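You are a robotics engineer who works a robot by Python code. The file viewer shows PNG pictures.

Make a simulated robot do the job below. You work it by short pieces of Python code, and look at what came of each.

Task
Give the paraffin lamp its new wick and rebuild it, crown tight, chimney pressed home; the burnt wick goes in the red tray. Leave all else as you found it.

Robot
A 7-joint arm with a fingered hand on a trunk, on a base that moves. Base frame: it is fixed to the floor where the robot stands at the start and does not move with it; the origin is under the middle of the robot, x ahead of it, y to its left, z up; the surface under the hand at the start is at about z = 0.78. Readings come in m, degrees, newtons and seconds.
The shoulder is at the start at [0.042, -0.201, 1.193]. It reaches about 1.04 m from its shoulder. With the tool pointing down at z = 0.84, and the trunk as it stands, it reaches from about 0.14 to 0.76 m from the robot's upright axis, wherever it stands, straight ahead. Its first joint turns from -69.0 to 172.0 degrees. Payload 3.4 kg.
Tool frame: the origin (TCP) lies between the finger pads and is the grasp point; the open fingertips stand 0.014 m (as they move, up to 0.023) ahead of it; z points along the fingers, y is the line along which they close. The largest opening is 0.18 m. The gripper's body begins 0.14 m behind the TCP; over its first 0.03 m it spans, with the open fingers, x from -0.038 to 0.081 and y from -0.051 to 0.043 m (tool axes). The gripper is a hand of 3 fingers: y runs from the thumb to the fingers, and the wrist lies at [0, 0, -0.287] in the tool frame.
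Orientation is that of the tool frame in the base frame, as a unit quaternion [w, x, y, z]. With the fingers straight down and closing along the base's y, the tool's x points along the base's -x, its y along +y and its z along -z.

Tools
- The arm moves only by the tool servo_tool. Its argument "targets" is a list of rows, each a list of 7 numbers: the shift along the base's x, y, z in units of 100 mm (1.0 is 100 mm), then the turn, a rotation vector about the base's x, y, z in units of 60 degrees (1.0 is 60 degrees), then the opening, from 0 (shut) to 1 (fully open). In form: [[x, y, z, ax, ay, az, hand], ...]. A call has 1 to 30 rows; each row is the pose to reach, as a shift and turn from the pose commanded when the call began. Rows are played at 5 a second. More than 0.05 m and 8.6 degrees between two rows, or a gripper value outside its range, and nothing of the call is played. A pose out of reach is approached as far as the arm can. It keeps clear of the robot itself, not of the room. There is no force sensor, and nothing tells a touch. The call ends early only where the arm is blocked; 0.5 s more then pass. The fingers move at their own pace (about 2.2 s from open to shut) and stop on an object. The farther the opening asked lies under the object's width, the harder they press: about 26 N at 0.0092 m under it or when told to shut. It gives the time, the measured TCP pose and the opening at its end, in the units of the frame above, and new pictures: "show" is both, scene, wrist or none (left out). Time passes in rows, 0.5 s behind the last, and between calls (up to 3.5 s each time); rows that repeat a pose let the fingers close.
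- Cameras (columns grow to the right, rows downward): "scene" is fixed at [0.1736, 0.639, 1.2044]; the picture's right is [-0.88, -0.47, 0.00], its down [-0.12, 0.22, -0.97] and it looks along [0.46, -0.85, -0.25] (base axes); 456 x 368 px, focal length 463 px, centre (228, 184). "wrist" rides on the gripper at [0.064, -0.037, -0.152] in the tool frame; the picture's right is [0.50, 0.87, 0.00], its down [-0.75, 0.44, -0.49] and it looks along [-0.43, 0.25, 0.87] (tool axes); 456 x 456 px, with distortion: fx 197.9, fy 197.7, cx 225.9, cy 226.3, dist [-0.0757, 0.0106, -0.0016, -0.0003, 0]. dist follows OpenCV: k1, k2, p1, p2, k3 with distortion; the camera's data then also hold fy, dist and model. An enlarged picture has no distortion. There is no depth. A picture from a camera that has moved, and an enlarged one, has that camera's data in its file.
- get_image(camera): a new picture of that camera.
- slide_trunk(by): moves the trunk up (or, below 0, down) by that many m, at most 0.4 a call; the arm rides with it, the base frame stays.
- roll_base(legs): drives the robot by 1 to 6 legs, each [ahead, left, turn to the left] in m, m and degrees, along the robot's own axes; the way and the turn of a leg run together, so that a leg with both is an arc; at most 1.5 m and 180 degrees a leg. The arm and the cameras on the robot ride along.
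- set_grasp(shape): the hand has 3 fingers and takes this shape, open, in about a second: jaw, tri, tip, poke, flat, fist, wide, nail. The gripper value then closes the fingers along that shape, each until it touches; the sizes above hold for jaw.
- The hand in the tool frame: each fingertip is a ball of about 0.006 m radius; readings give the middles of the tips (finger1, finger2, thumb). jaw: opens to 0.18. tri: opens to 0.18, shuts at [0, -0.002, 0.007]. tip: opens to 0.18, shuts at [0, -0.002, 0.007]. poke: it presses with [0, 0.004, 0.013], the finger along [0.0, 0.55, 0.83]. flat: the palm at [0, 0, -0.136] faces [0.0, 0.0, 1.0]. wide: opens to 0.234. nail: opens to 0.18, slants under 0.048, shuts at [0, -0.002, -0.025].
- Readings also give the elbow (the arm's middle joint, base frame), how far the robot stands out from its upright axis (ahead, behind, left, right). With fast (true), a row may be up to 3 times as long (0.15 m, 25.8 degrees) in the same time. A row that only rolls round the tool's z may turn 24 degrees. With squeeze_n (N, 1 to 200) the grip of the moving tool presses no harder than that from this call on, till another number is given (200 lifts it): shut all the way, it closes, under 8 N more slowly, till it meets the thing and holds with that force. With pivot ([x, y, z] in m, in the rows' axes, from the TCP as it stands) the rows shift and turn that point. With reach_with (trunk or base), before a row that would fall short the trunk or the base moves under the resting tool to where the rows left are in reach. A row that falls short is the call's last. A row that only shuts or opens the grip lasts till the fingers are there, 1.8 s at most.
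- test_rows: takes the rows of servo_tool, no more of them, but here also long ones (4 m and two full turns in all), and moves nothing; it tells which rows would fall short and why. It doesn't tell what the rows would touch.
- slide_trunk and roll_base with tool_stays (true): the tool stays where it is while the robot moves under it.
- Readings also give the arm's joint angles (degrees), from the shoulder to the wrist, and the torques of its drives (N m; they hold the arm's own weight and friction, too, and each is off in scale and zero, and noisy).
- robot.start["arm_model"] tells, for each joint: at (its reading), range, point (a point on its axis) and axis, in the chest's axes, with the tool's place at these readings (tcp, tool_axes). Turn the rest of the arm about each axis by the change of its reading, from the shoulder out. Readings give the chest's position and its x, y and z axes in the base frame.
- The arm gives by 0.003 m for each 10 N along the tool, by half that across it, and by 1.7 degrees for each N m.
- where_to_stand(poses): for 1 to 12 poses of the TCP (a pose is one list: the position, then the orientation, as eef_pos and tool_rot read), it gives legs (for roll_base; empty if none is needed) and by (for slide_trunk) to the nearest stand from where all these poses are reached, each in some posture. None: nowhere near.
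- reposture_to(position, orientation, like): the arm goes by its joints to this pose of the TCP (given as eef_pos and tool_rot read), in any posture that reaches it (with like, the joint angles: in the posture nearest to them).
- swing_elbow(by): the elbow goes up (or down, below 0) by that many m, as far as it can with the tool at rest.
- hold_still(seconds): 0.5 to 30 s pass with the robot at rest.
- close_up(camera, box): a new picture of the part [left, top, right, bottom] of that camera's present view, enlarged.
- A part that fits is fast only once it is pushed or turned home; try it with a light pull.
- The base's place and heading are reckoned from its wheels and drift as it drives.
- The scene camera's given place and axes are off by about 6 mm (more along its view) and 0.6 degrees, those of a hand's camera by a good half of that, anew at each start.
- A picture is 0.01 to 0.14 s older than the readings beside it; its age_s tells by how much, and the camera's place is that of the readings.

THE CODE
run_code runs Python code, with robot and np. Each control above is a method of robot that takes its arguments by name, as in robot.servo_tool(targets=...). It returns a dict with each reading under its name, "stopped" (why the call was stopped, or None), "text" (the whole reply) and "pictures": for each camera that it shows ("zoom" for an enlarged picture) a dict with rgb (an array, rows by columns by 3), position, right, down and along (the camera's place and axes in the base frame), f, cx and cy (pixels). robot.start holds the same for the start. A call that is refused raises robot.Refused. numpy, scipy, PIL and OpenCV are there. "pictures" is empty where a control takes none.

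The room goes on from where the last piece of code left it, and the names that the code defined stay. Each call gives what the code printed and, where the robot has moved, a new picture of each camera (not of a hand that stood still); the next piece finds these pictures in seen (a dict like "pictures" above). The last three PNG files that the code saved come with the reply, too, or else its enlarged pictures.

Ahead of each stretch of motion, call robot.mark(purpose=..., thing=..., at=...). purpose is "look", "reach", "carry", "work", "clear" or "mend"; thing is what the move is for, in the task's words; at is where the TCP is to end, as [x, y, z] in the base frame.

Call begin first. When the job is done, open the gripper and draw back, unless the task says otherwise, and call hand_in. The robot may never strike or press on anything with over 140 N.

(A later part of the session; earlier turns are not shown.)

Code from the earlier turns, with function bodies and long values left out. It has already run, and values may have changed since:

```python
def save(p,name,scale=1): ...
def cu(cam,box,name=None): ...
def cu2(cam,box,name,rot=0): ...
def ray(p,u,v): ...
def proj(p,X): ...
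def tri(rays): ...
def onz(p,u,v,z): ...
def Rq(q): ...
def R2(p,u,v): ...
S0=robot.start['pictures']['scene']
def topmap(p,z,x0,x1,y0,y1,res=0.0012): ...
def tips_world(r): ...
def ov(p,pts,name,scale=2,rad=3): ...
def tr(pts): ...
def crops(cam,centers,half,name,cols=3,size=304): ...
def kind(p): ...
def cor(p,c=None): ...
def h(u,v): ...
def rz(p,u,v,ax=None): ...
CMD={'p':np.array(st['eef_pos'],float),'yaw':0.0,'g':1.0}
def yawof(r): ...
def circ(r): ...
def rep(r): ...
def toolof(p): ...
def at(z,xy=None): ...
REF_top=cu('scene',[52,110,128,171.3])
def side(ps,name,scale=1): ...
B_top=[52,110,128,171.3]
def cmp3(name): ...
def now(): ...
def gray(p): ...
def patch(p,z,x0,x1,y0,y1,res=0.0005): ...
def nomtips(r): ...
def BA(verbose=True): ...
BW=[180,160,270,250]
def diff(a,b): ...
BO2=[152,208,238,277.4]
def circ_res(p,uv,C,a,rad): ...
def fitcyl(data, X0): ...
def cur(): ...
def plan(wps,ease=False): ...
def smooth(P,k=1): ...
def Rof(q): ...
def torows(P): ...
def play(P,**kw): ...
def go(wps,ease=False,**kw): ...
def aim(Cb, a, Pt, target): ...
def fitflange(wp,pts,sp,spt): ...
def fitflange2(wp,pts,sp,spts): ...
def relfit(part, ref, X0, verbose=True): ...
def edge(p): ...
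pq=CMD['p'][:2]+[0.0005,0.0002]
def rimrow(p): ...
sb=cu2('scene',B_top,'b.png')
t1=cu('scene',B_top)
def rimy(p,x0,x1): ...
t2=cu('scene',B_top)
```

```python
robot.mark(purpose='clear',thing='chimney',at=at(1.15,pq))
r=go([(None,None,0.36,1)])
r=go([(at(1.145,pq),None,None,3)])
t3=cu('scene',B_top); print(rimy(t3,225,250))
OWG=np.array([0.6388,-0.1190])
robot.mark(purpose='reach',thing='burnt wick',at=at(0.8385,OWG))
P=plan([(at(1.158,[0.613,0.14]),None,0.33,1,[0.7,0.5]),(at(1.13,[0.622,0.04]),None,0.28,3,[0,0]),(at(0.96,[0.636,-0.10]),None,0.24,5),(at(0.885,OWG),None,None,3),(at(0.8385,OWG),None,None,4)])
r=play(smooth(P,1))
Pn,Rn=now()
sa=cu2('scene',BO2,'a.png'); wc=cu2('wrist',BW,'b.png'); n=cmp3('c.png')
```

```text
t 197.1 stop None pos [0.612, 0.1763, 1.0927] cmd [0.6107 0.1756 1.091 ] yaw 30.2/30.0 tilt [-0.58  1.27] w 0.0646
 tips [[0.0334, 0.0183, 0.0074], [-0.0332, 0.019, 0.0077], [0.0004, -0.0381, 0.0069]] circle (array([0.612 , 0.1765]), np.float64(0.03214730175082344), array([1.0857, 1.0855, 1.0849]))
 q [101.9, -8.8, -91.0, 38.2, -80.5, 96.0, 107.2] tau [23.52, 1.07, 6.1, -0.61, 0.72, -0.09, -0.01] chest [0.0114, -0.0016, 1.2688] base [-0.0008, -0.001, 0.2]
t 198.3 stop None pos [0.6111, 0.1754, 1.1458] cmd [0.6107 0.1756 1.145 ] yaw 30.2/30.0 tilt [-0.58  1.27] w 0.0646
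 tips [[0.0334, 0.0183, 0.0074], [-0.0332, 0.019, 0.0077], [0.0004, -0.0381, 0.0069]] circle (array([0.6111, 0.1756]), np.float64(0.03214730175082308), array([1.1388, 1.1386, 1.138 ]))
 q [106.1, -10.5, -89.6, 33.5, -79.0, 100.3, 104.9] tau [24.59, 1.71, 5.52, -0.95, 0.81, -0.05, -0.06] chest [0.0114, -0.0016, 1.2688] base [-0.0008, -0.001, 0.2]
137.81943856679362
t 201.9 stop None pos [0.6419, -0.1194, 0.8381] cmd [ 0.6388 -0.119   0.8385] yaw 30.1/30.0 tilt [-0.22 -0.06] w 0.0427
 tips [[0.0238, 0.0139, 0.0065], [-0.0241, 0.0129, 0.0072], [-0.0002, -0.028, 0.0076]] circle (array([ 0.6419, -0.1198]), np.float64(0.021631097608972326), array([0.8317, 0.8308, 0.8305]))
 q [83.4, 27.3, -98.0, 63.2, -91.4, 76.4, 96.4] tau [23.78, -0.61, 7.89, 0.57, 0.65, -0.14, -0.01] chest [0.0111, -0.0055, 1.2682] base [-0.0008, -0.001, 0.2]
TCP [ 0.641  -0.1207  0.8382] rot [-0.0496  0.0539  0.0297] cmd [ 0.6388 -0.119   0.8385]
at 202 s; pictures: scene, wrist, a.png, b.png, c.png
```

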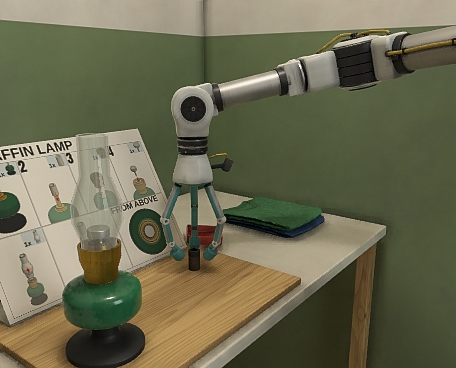

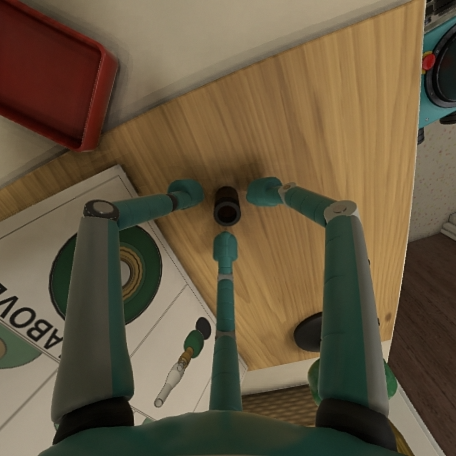

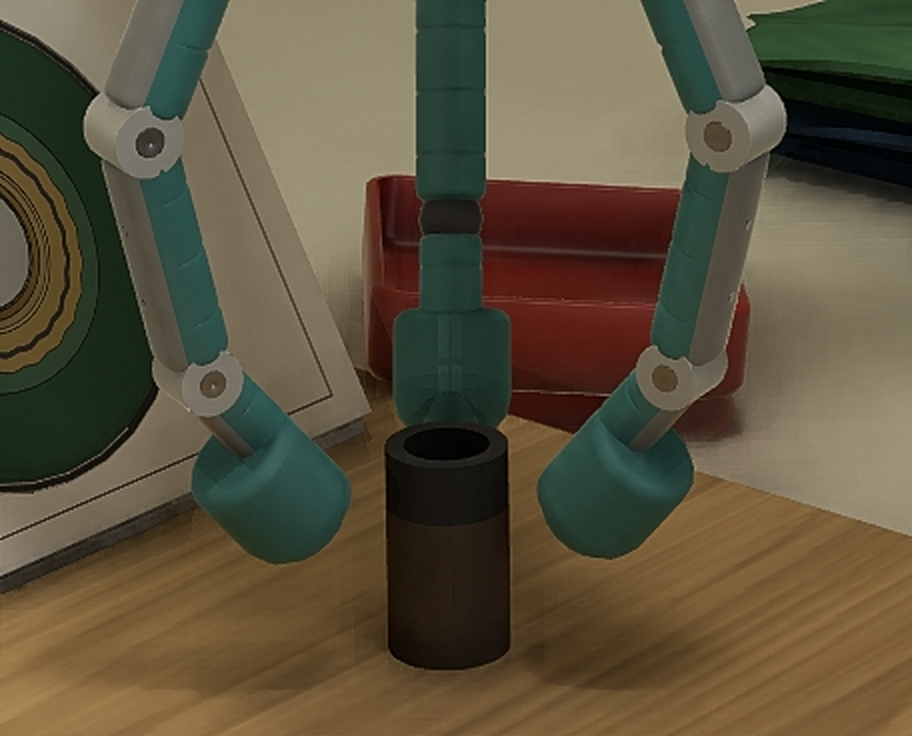

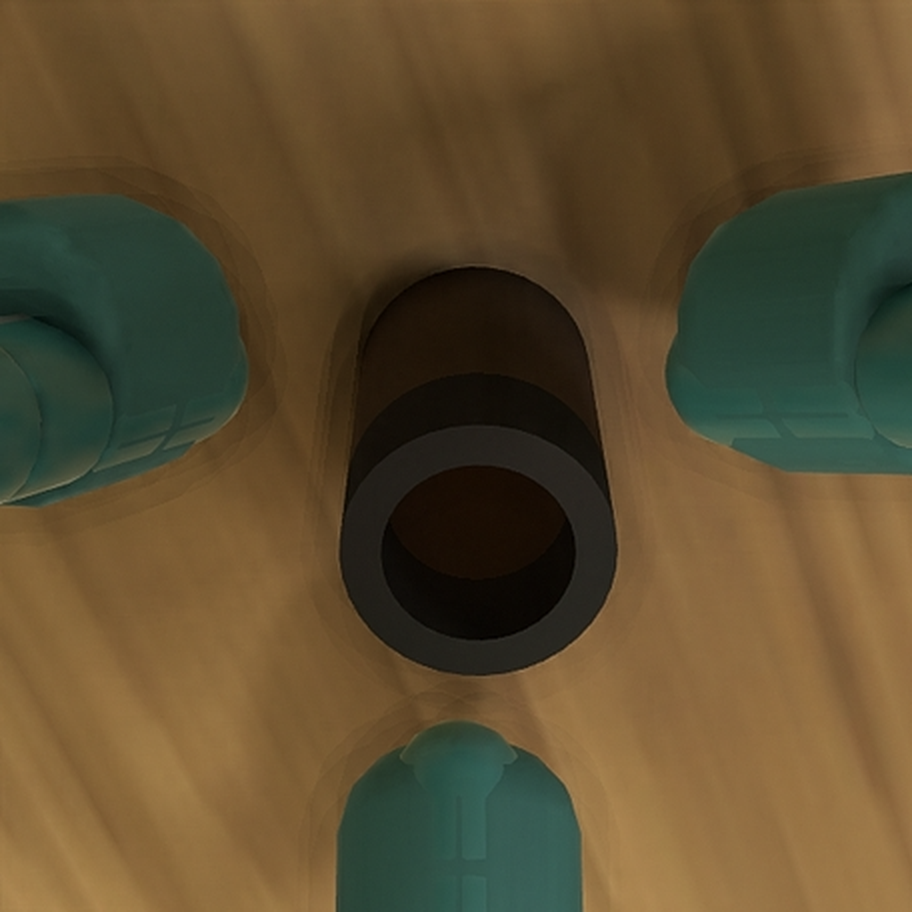

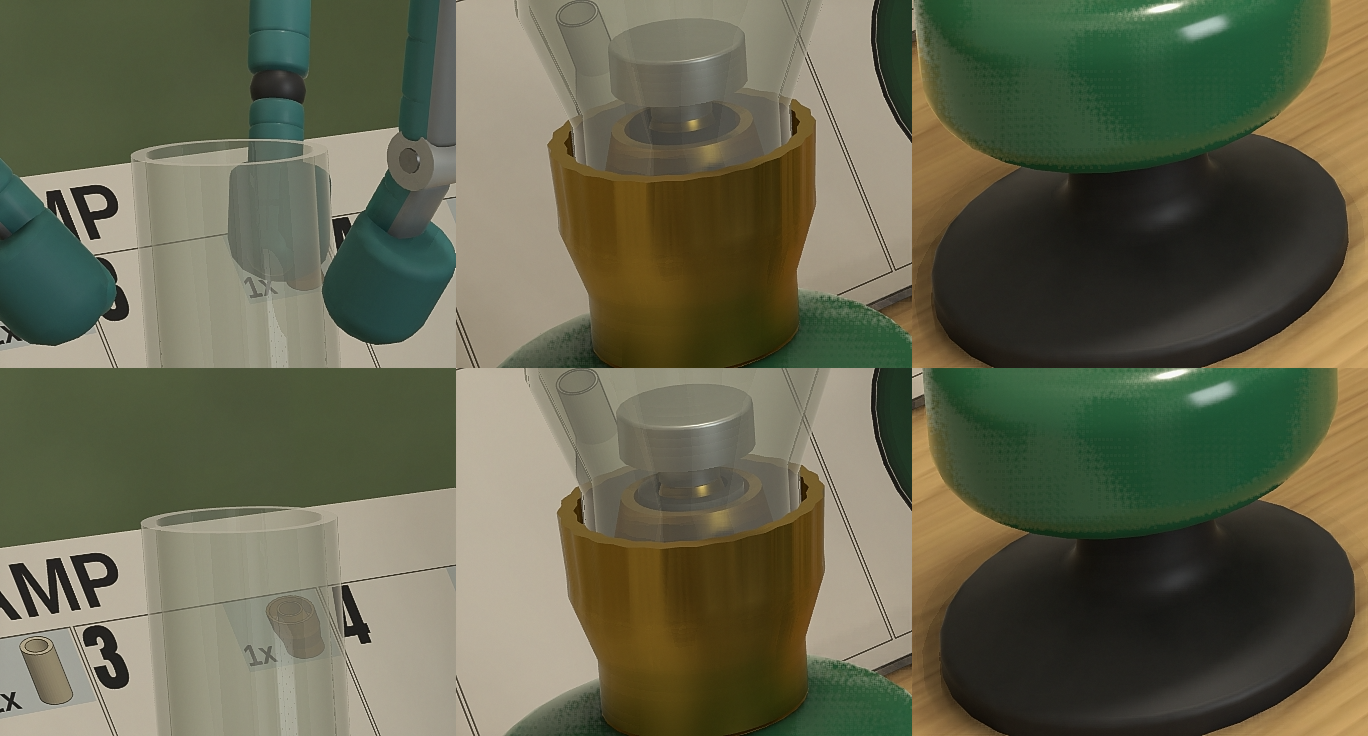

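```python
OWG=OWG+[-0.0011,0.0005]
r=go([(at(0.8385,OWG),None,0.18,1),(None,None,0.0,1)],squeeze_n=10)
TR=np.array([0.7140,-0.2910,0.8335]); nT=np.array([-0.009,-0.1016,0.9948]); tT=[5.8,-0.5]
robot.mark(purpose='carry',thing='burnt wick',at=list(TR))
P=plan([(at(0.865,OWG),None,None,2),(at(0.895,[0.645,-0.19]),19,None,3,[1.5,0]),(at(0.895,[0.685,-0.28]),5,None,3,[4.5,-0.4]),(TR+nT*0.05,0,None,2,tT),(TR+nT*0.014,None,None,3)])
P=smooth(P,1)
print(robot.test_rows(targets=torows(P))['text'])
r=play(P)
Pn,Rn=now()
BT=[165,190,245,254.6]
sa=cu2('scene',BT,'a.png'); wc=cu2('wrist',[140,120,310,290],'b.png')
```

```text
t 203.4 stop None pos [0.6383, -0.1197, 0.8397] cmd [ 0.6377 -0.1185  0.8385] yaw 30.1/30.0 tilt [-0.11 -0.03] w 0.0197
 tips [[0.014, 0.0094, 0.0069], [-0.0143, 0.0079, 0.0075], [0.0004, -0.014, 0.007]] circle (array([ 0.6372, -0.1183]), np.float64(0.009760258990894903), array([0.8328, 0.8322, 0.8327]))
 q [83.4, 27.4, -98.0, 63.6, -91.5, 76.3, 96.7] tau [24.07, -0.57, 8.0, 0.77, 0.75, -0.07, 0.03] chest [0.011, -0.0055, 1.2682] base [-0.0008, -0.001, 0.2]
every row is in reach
fingertips at the last pose, as now bent (base frame): [[0.701, -0.283, 0.842], [0.729, -0.284, 0.842], [0.715, -0.306, 0.84]]
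t 206.7 stop None pos [0.7151, -0.2943, 0.8457] cmd [ 0.7139 -0.2924  0.8474] yaw 0.1/0.0 tilt [0.57 5.72] w 0.0204
 tips [[0.014, 0.0094, 0.0069], [-0.0131, 0.0074, 0.0073], [0.0004, -0.014, 0.007]] circle (array([ 0.7142, -0.2922]), np.float64(0.009297878881312137), array([0.8396, 0.8393, 0.8373]))
 q [81.2, 32.5, -93.9, 37.4, -82.2, 76.2, 93.5] tau [24.43, 1.51, 6.1, 0.55, 0.73, -0.18, 0.06] chest [0.0128, -0.0058, 1.2694] base [-0.0008, -0.001, 0.2]
TCP [ 0.7146 -0.2945  0.8468] rot [ 5.6584 -0.5344 -0.0384] cmd [ 0.7139 -0.2924  0.8474]
at 207 s; pictures: scene, wrist, a.png, b.png
```

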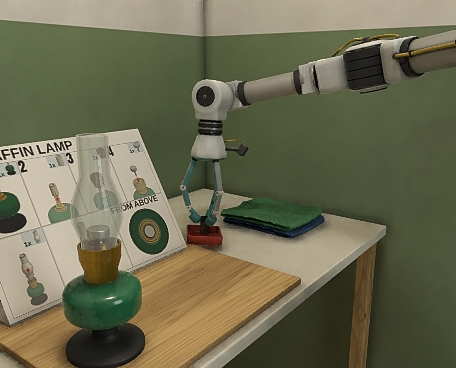

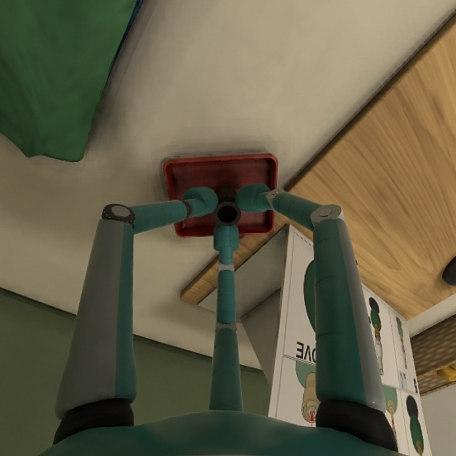

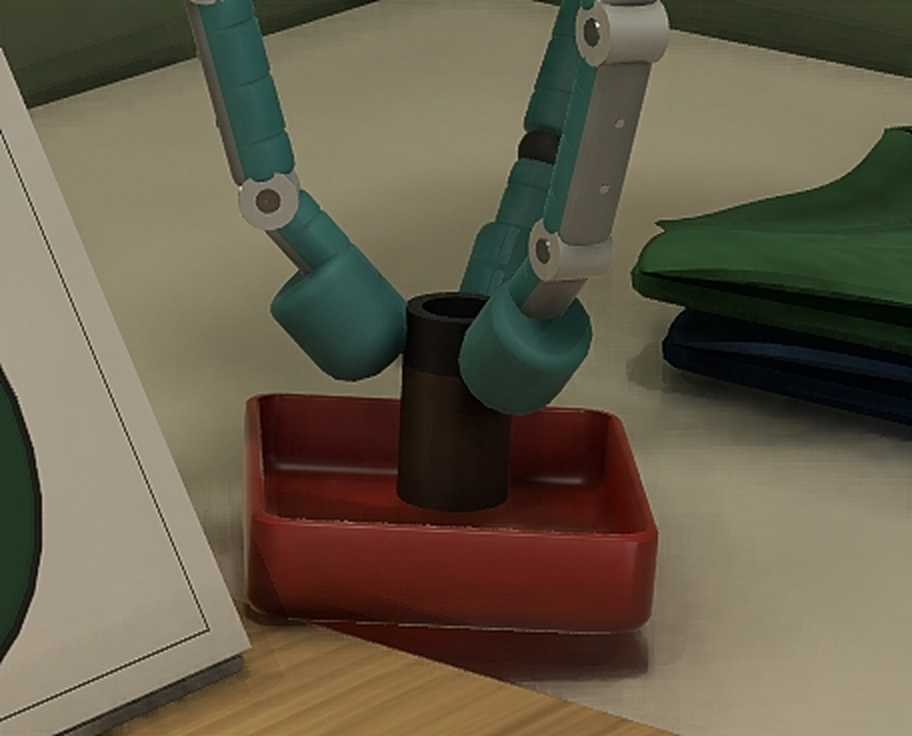

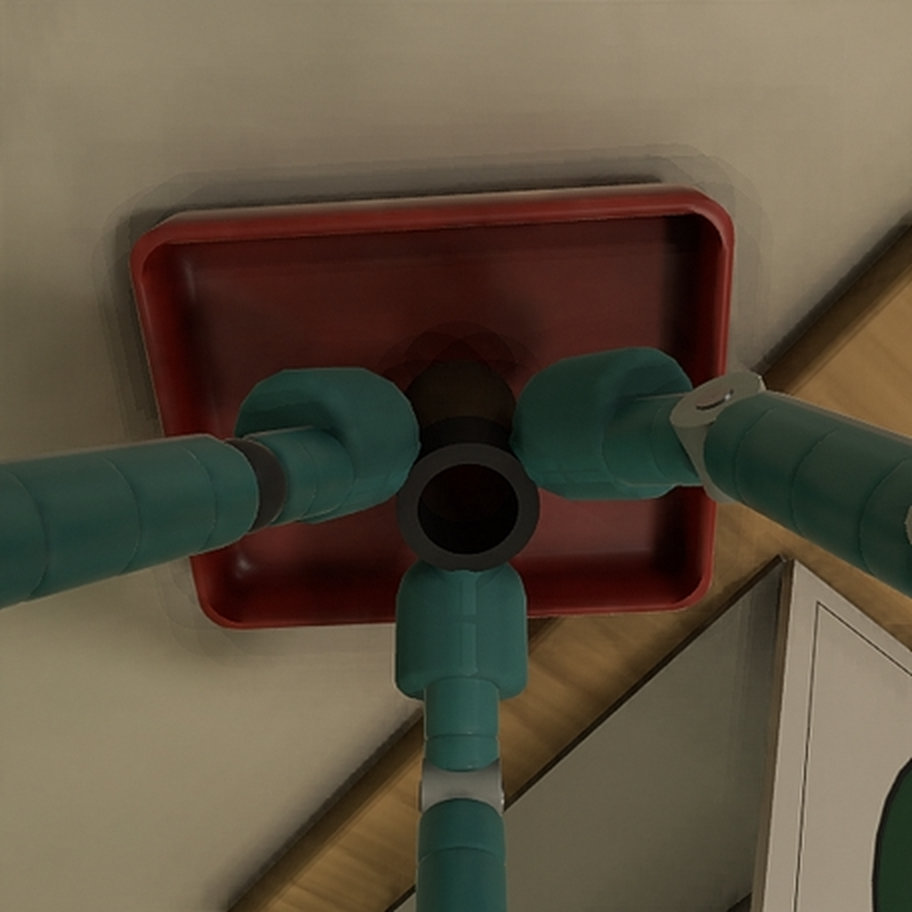

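```python
Xb,e=tri([R2(cor(wc),458,410),R2(cor(sa),452.5,492)]); print('bottom',Xb,e)
Xt,e=tri([R2(cor(wc),468,508),R2(cor(sa),461,309)]); print('top',Xt,e, (Xt-Xb)/np.linalg.norm(Xt-Xb),np.linalg.norm(Xt-Xb))
rim=[tri([R2(cor(wc),*w),R2(cor(sa),*s)]) for w,s in [((216,621),(254,399)),((141,243),(618,416)),((722,211),(650,537)),((704,600),(255,520))]]
for q in rim: print(q)
cc=np.mean([q[0] for q in rim],0); gap=(Xt-0.042*nT-(cc-0.020*nT))@nT; print(cc,gap)
g=float(np.clip(gap,0.009,0.015))
p0=CMD['p'].copy()
r=go([(p0-nT*(g-0.003),None,None,2),(p0-nT*(g+0.0005),None,None,2)])
s0=cu('scene',BT); side([sa,s0,diff(sa,s0)],'a.png'); w0=cu2('wrist',[140,120,310,290],'b.png')
```

```text
bottom [ 0.7136 -0.2913  0.8064] [0.0007056944967758907, 0.0007056944967757654]
top [ 0.7132 -0.2935  0.8476] [3.760549233087409e-05, 3.760549233094262e-05] [-0.0099 -0.0527  0.9986] 0.04128450020610569
(array([ 0.7796, -0.3147,  0.8097]), [0.00018244876488774894, 0.00018244876488780767])
(array([ 0.7112, -0.3581,  0.8041]), [0.001043784458383624, 0.001043784458383518])
(array([ 0.6556, -0.2713,  0.8134]), [0.0003285899904741565, 0.0003285899904741891])
(array([ 0.7226, -0.2266,  0.8195]), [0.0007342894578761705, 0.0007342894578762745])
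[ 0.7172 -0.2927  0.8117] 0.013844453776242474
t 207.7 stop None pos [0.7159, -0.2915, 0.8348] cmd [ 0.714  -0.291   0.8332] yaw -0.0/0.0 tilt [0.57 5.72] w 0.0204
 tips [[0.0146, 0.0084, 0.0069], [-0.0131, 0.0074, 0.0073], [0.0004, -0.014, 0.007]] circle (array([ 0.715 , -0.2894]), np.float64(0.009310726236679494), array([0.8286, 0.8284, 0.8264]))
 q [80.1, 31.8, -93.9, 36.3, -82.2, 75.2, 93.1] tau [21.56, -0.06, 5.09, 0.58, 0.87, -0.12, -0.02] chest [0.0123, -0.0058, 1.2695] base [-0.0007, -0.001, 0.2]
at 208 s; pictures: scene, wrist, a.png, b.png
```

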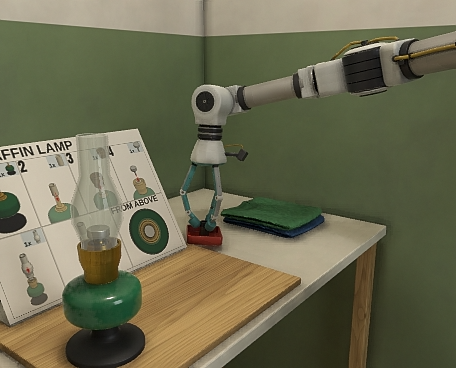

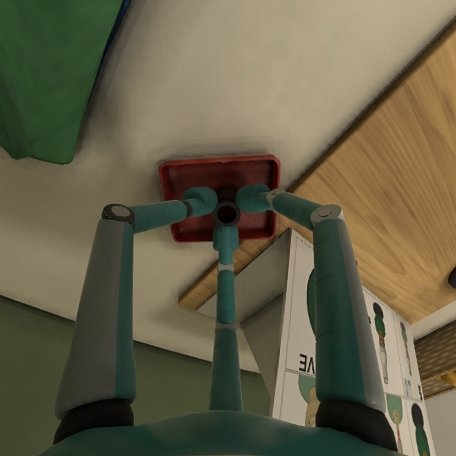

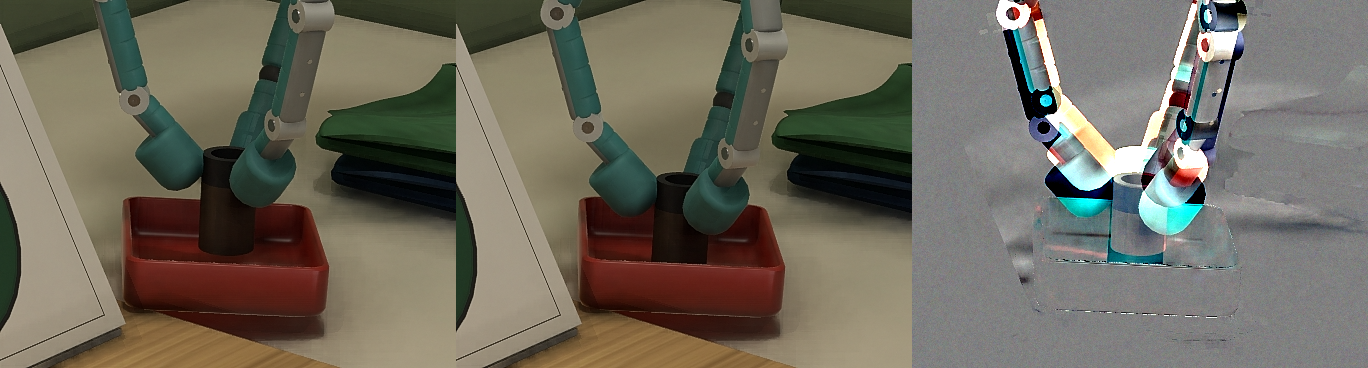

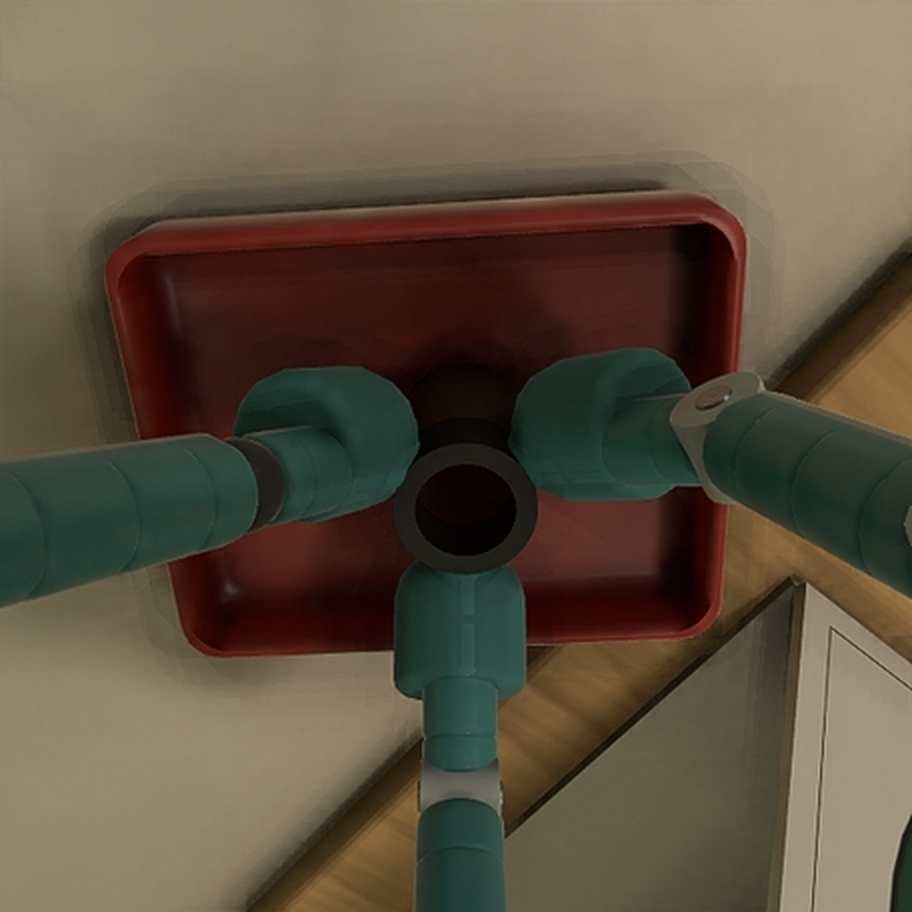

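```python
END=[0.56,-0.25,1.05]
robot.mark(purpose='clear',thing='burnt wick',at=END)
p1=CMD['p'].copy()
r=go([(p1+nT*0.0015,None,0.21,1),(None,None,0.21,1)])
s1_=cu('scene',BT)
P=plan([(p1+nT*0.045,None,None,3),([0.675,-0.29,0.95],None,0.45,3,[3,0]),(END,None,0.9,6,[0,0])])
r=play(smooth(P,1))
s2_=cu('scene',BT); side([s1_,s2_],'a.png',1.5)
fin=cu2('scene',[10,120,200,368],'b.png')
S1=robot.get_image(camera='scene')['pictures']['scene']; side([S0,S1,diff(S0,S1)],'c.png')
print(rimy(cu('scene',B_top),225,250))
```

```text
t 209.4 stop None pos [0.7139, -0.2905, 0.8365] cmd [ 0.714  -0.2911  0.8346] yaw -0.0/0.0 tilt [0.57 5.72] w 0.038
 tips [[0.0227, 0.0131, 0.0074], [-0.0215, 0.0112, 0.0079], [0.0002, -0.0253, 0.0068]] circle (array([ 0.7129, -0.2898]), np.float64(0.019234286179961674), array([0.8302, 0.83  , 0.8272]))
 q [80.2, 32.0, -93.9, 36.8, -82.3, 75.3, 93.5] tau [25.01, 1.71, 5.55, 0.43, 0.73, -0.03, 0.05] chest [0.0128, -0.0057, 1.2694] base [-0.0008, -0.001, 0.2]
t 212.3 stop None pos [0.5586, -0.2506, 1.0511] cmd [ 0.56 -0.25  1.05] yaw -0.2/0.0 tilt [0. 0.] w 0.1479
 tips [[0.0691, 0.0401, 0.0078], [-0.0692, 0.0406, 0.0068], [-0.0005, -0.0801, 0.0065]] circle (array([ 0.5588, -0.2506]), np.float64(0.07407494983198071), array([1.0433, 1.0443, 1.0446]))
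 q [101.0, 51.2, -93.8, 87.3, -84.4, 94.0, 126.1] tau [20.45, -2.71, 8.62, -0.42, 0.83, -0.01, 0.07] chest [0.0108, -0.0069, 1.2709] base [-0.0009, -0.001, 0.2]
137.82242458736482
at 212 s; pictures: scene, wrist, a.png, b.png, c.png
```

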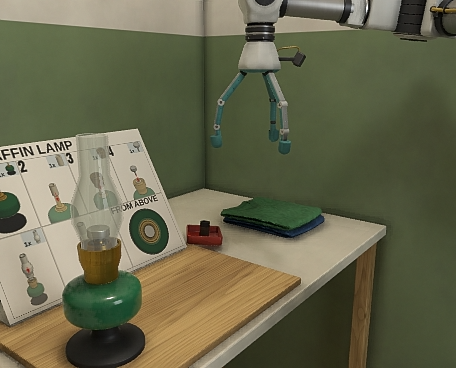

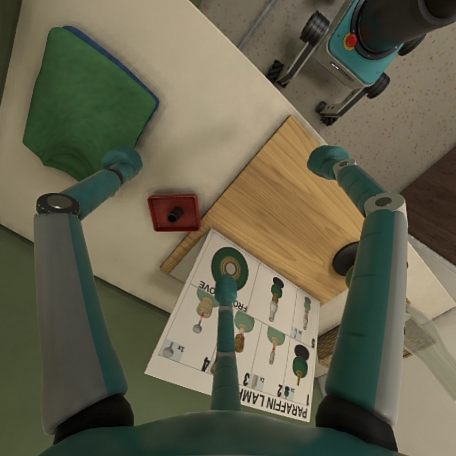

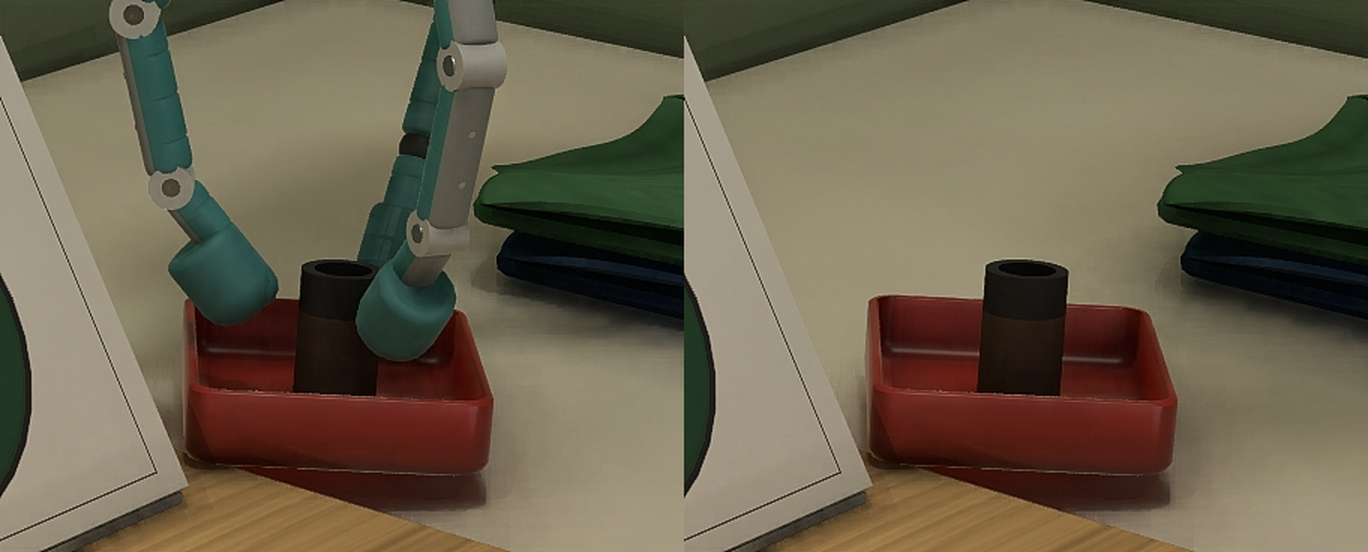

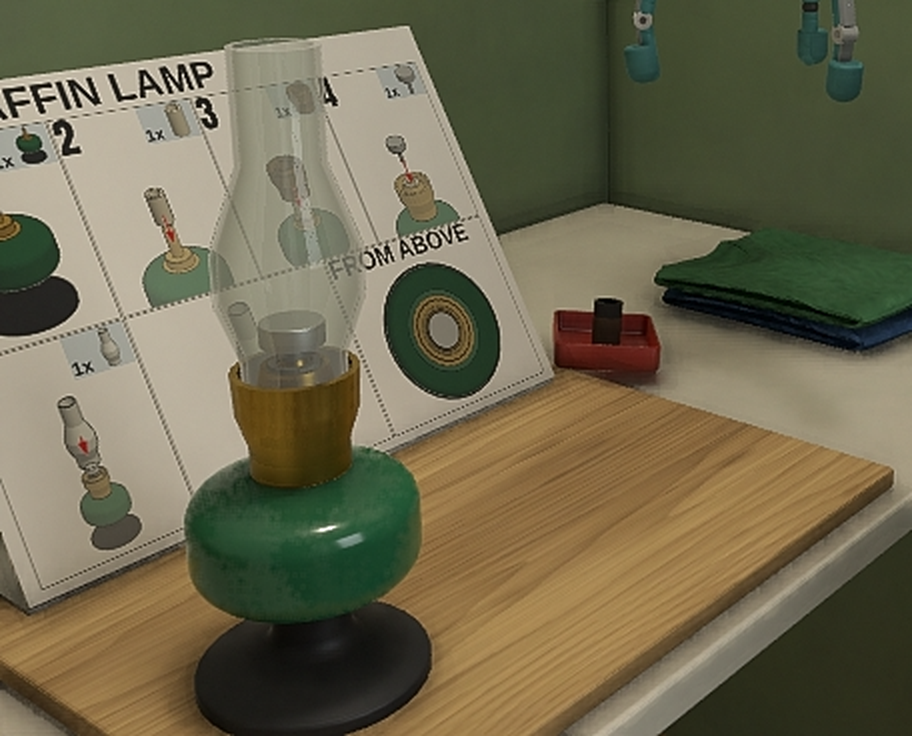

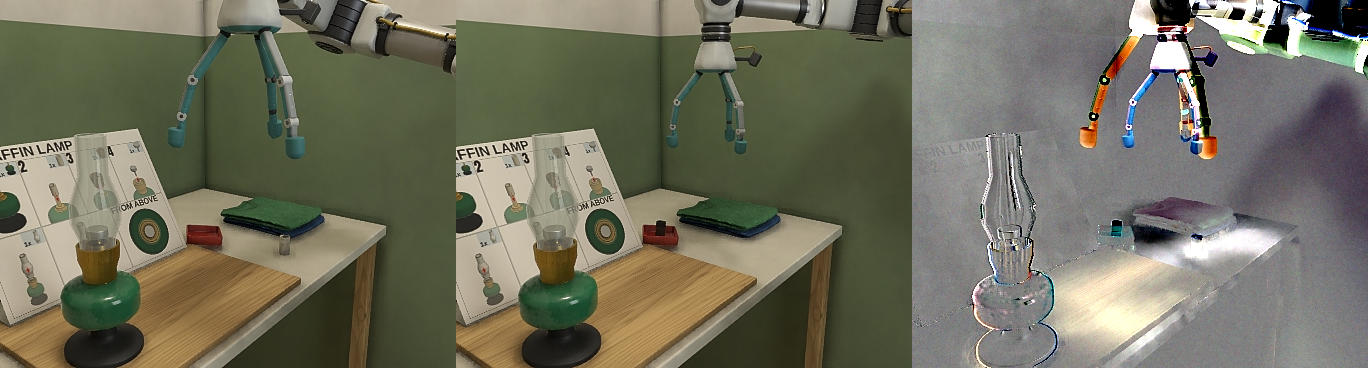

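Request:
hand_in()

```text
Handed in.
```

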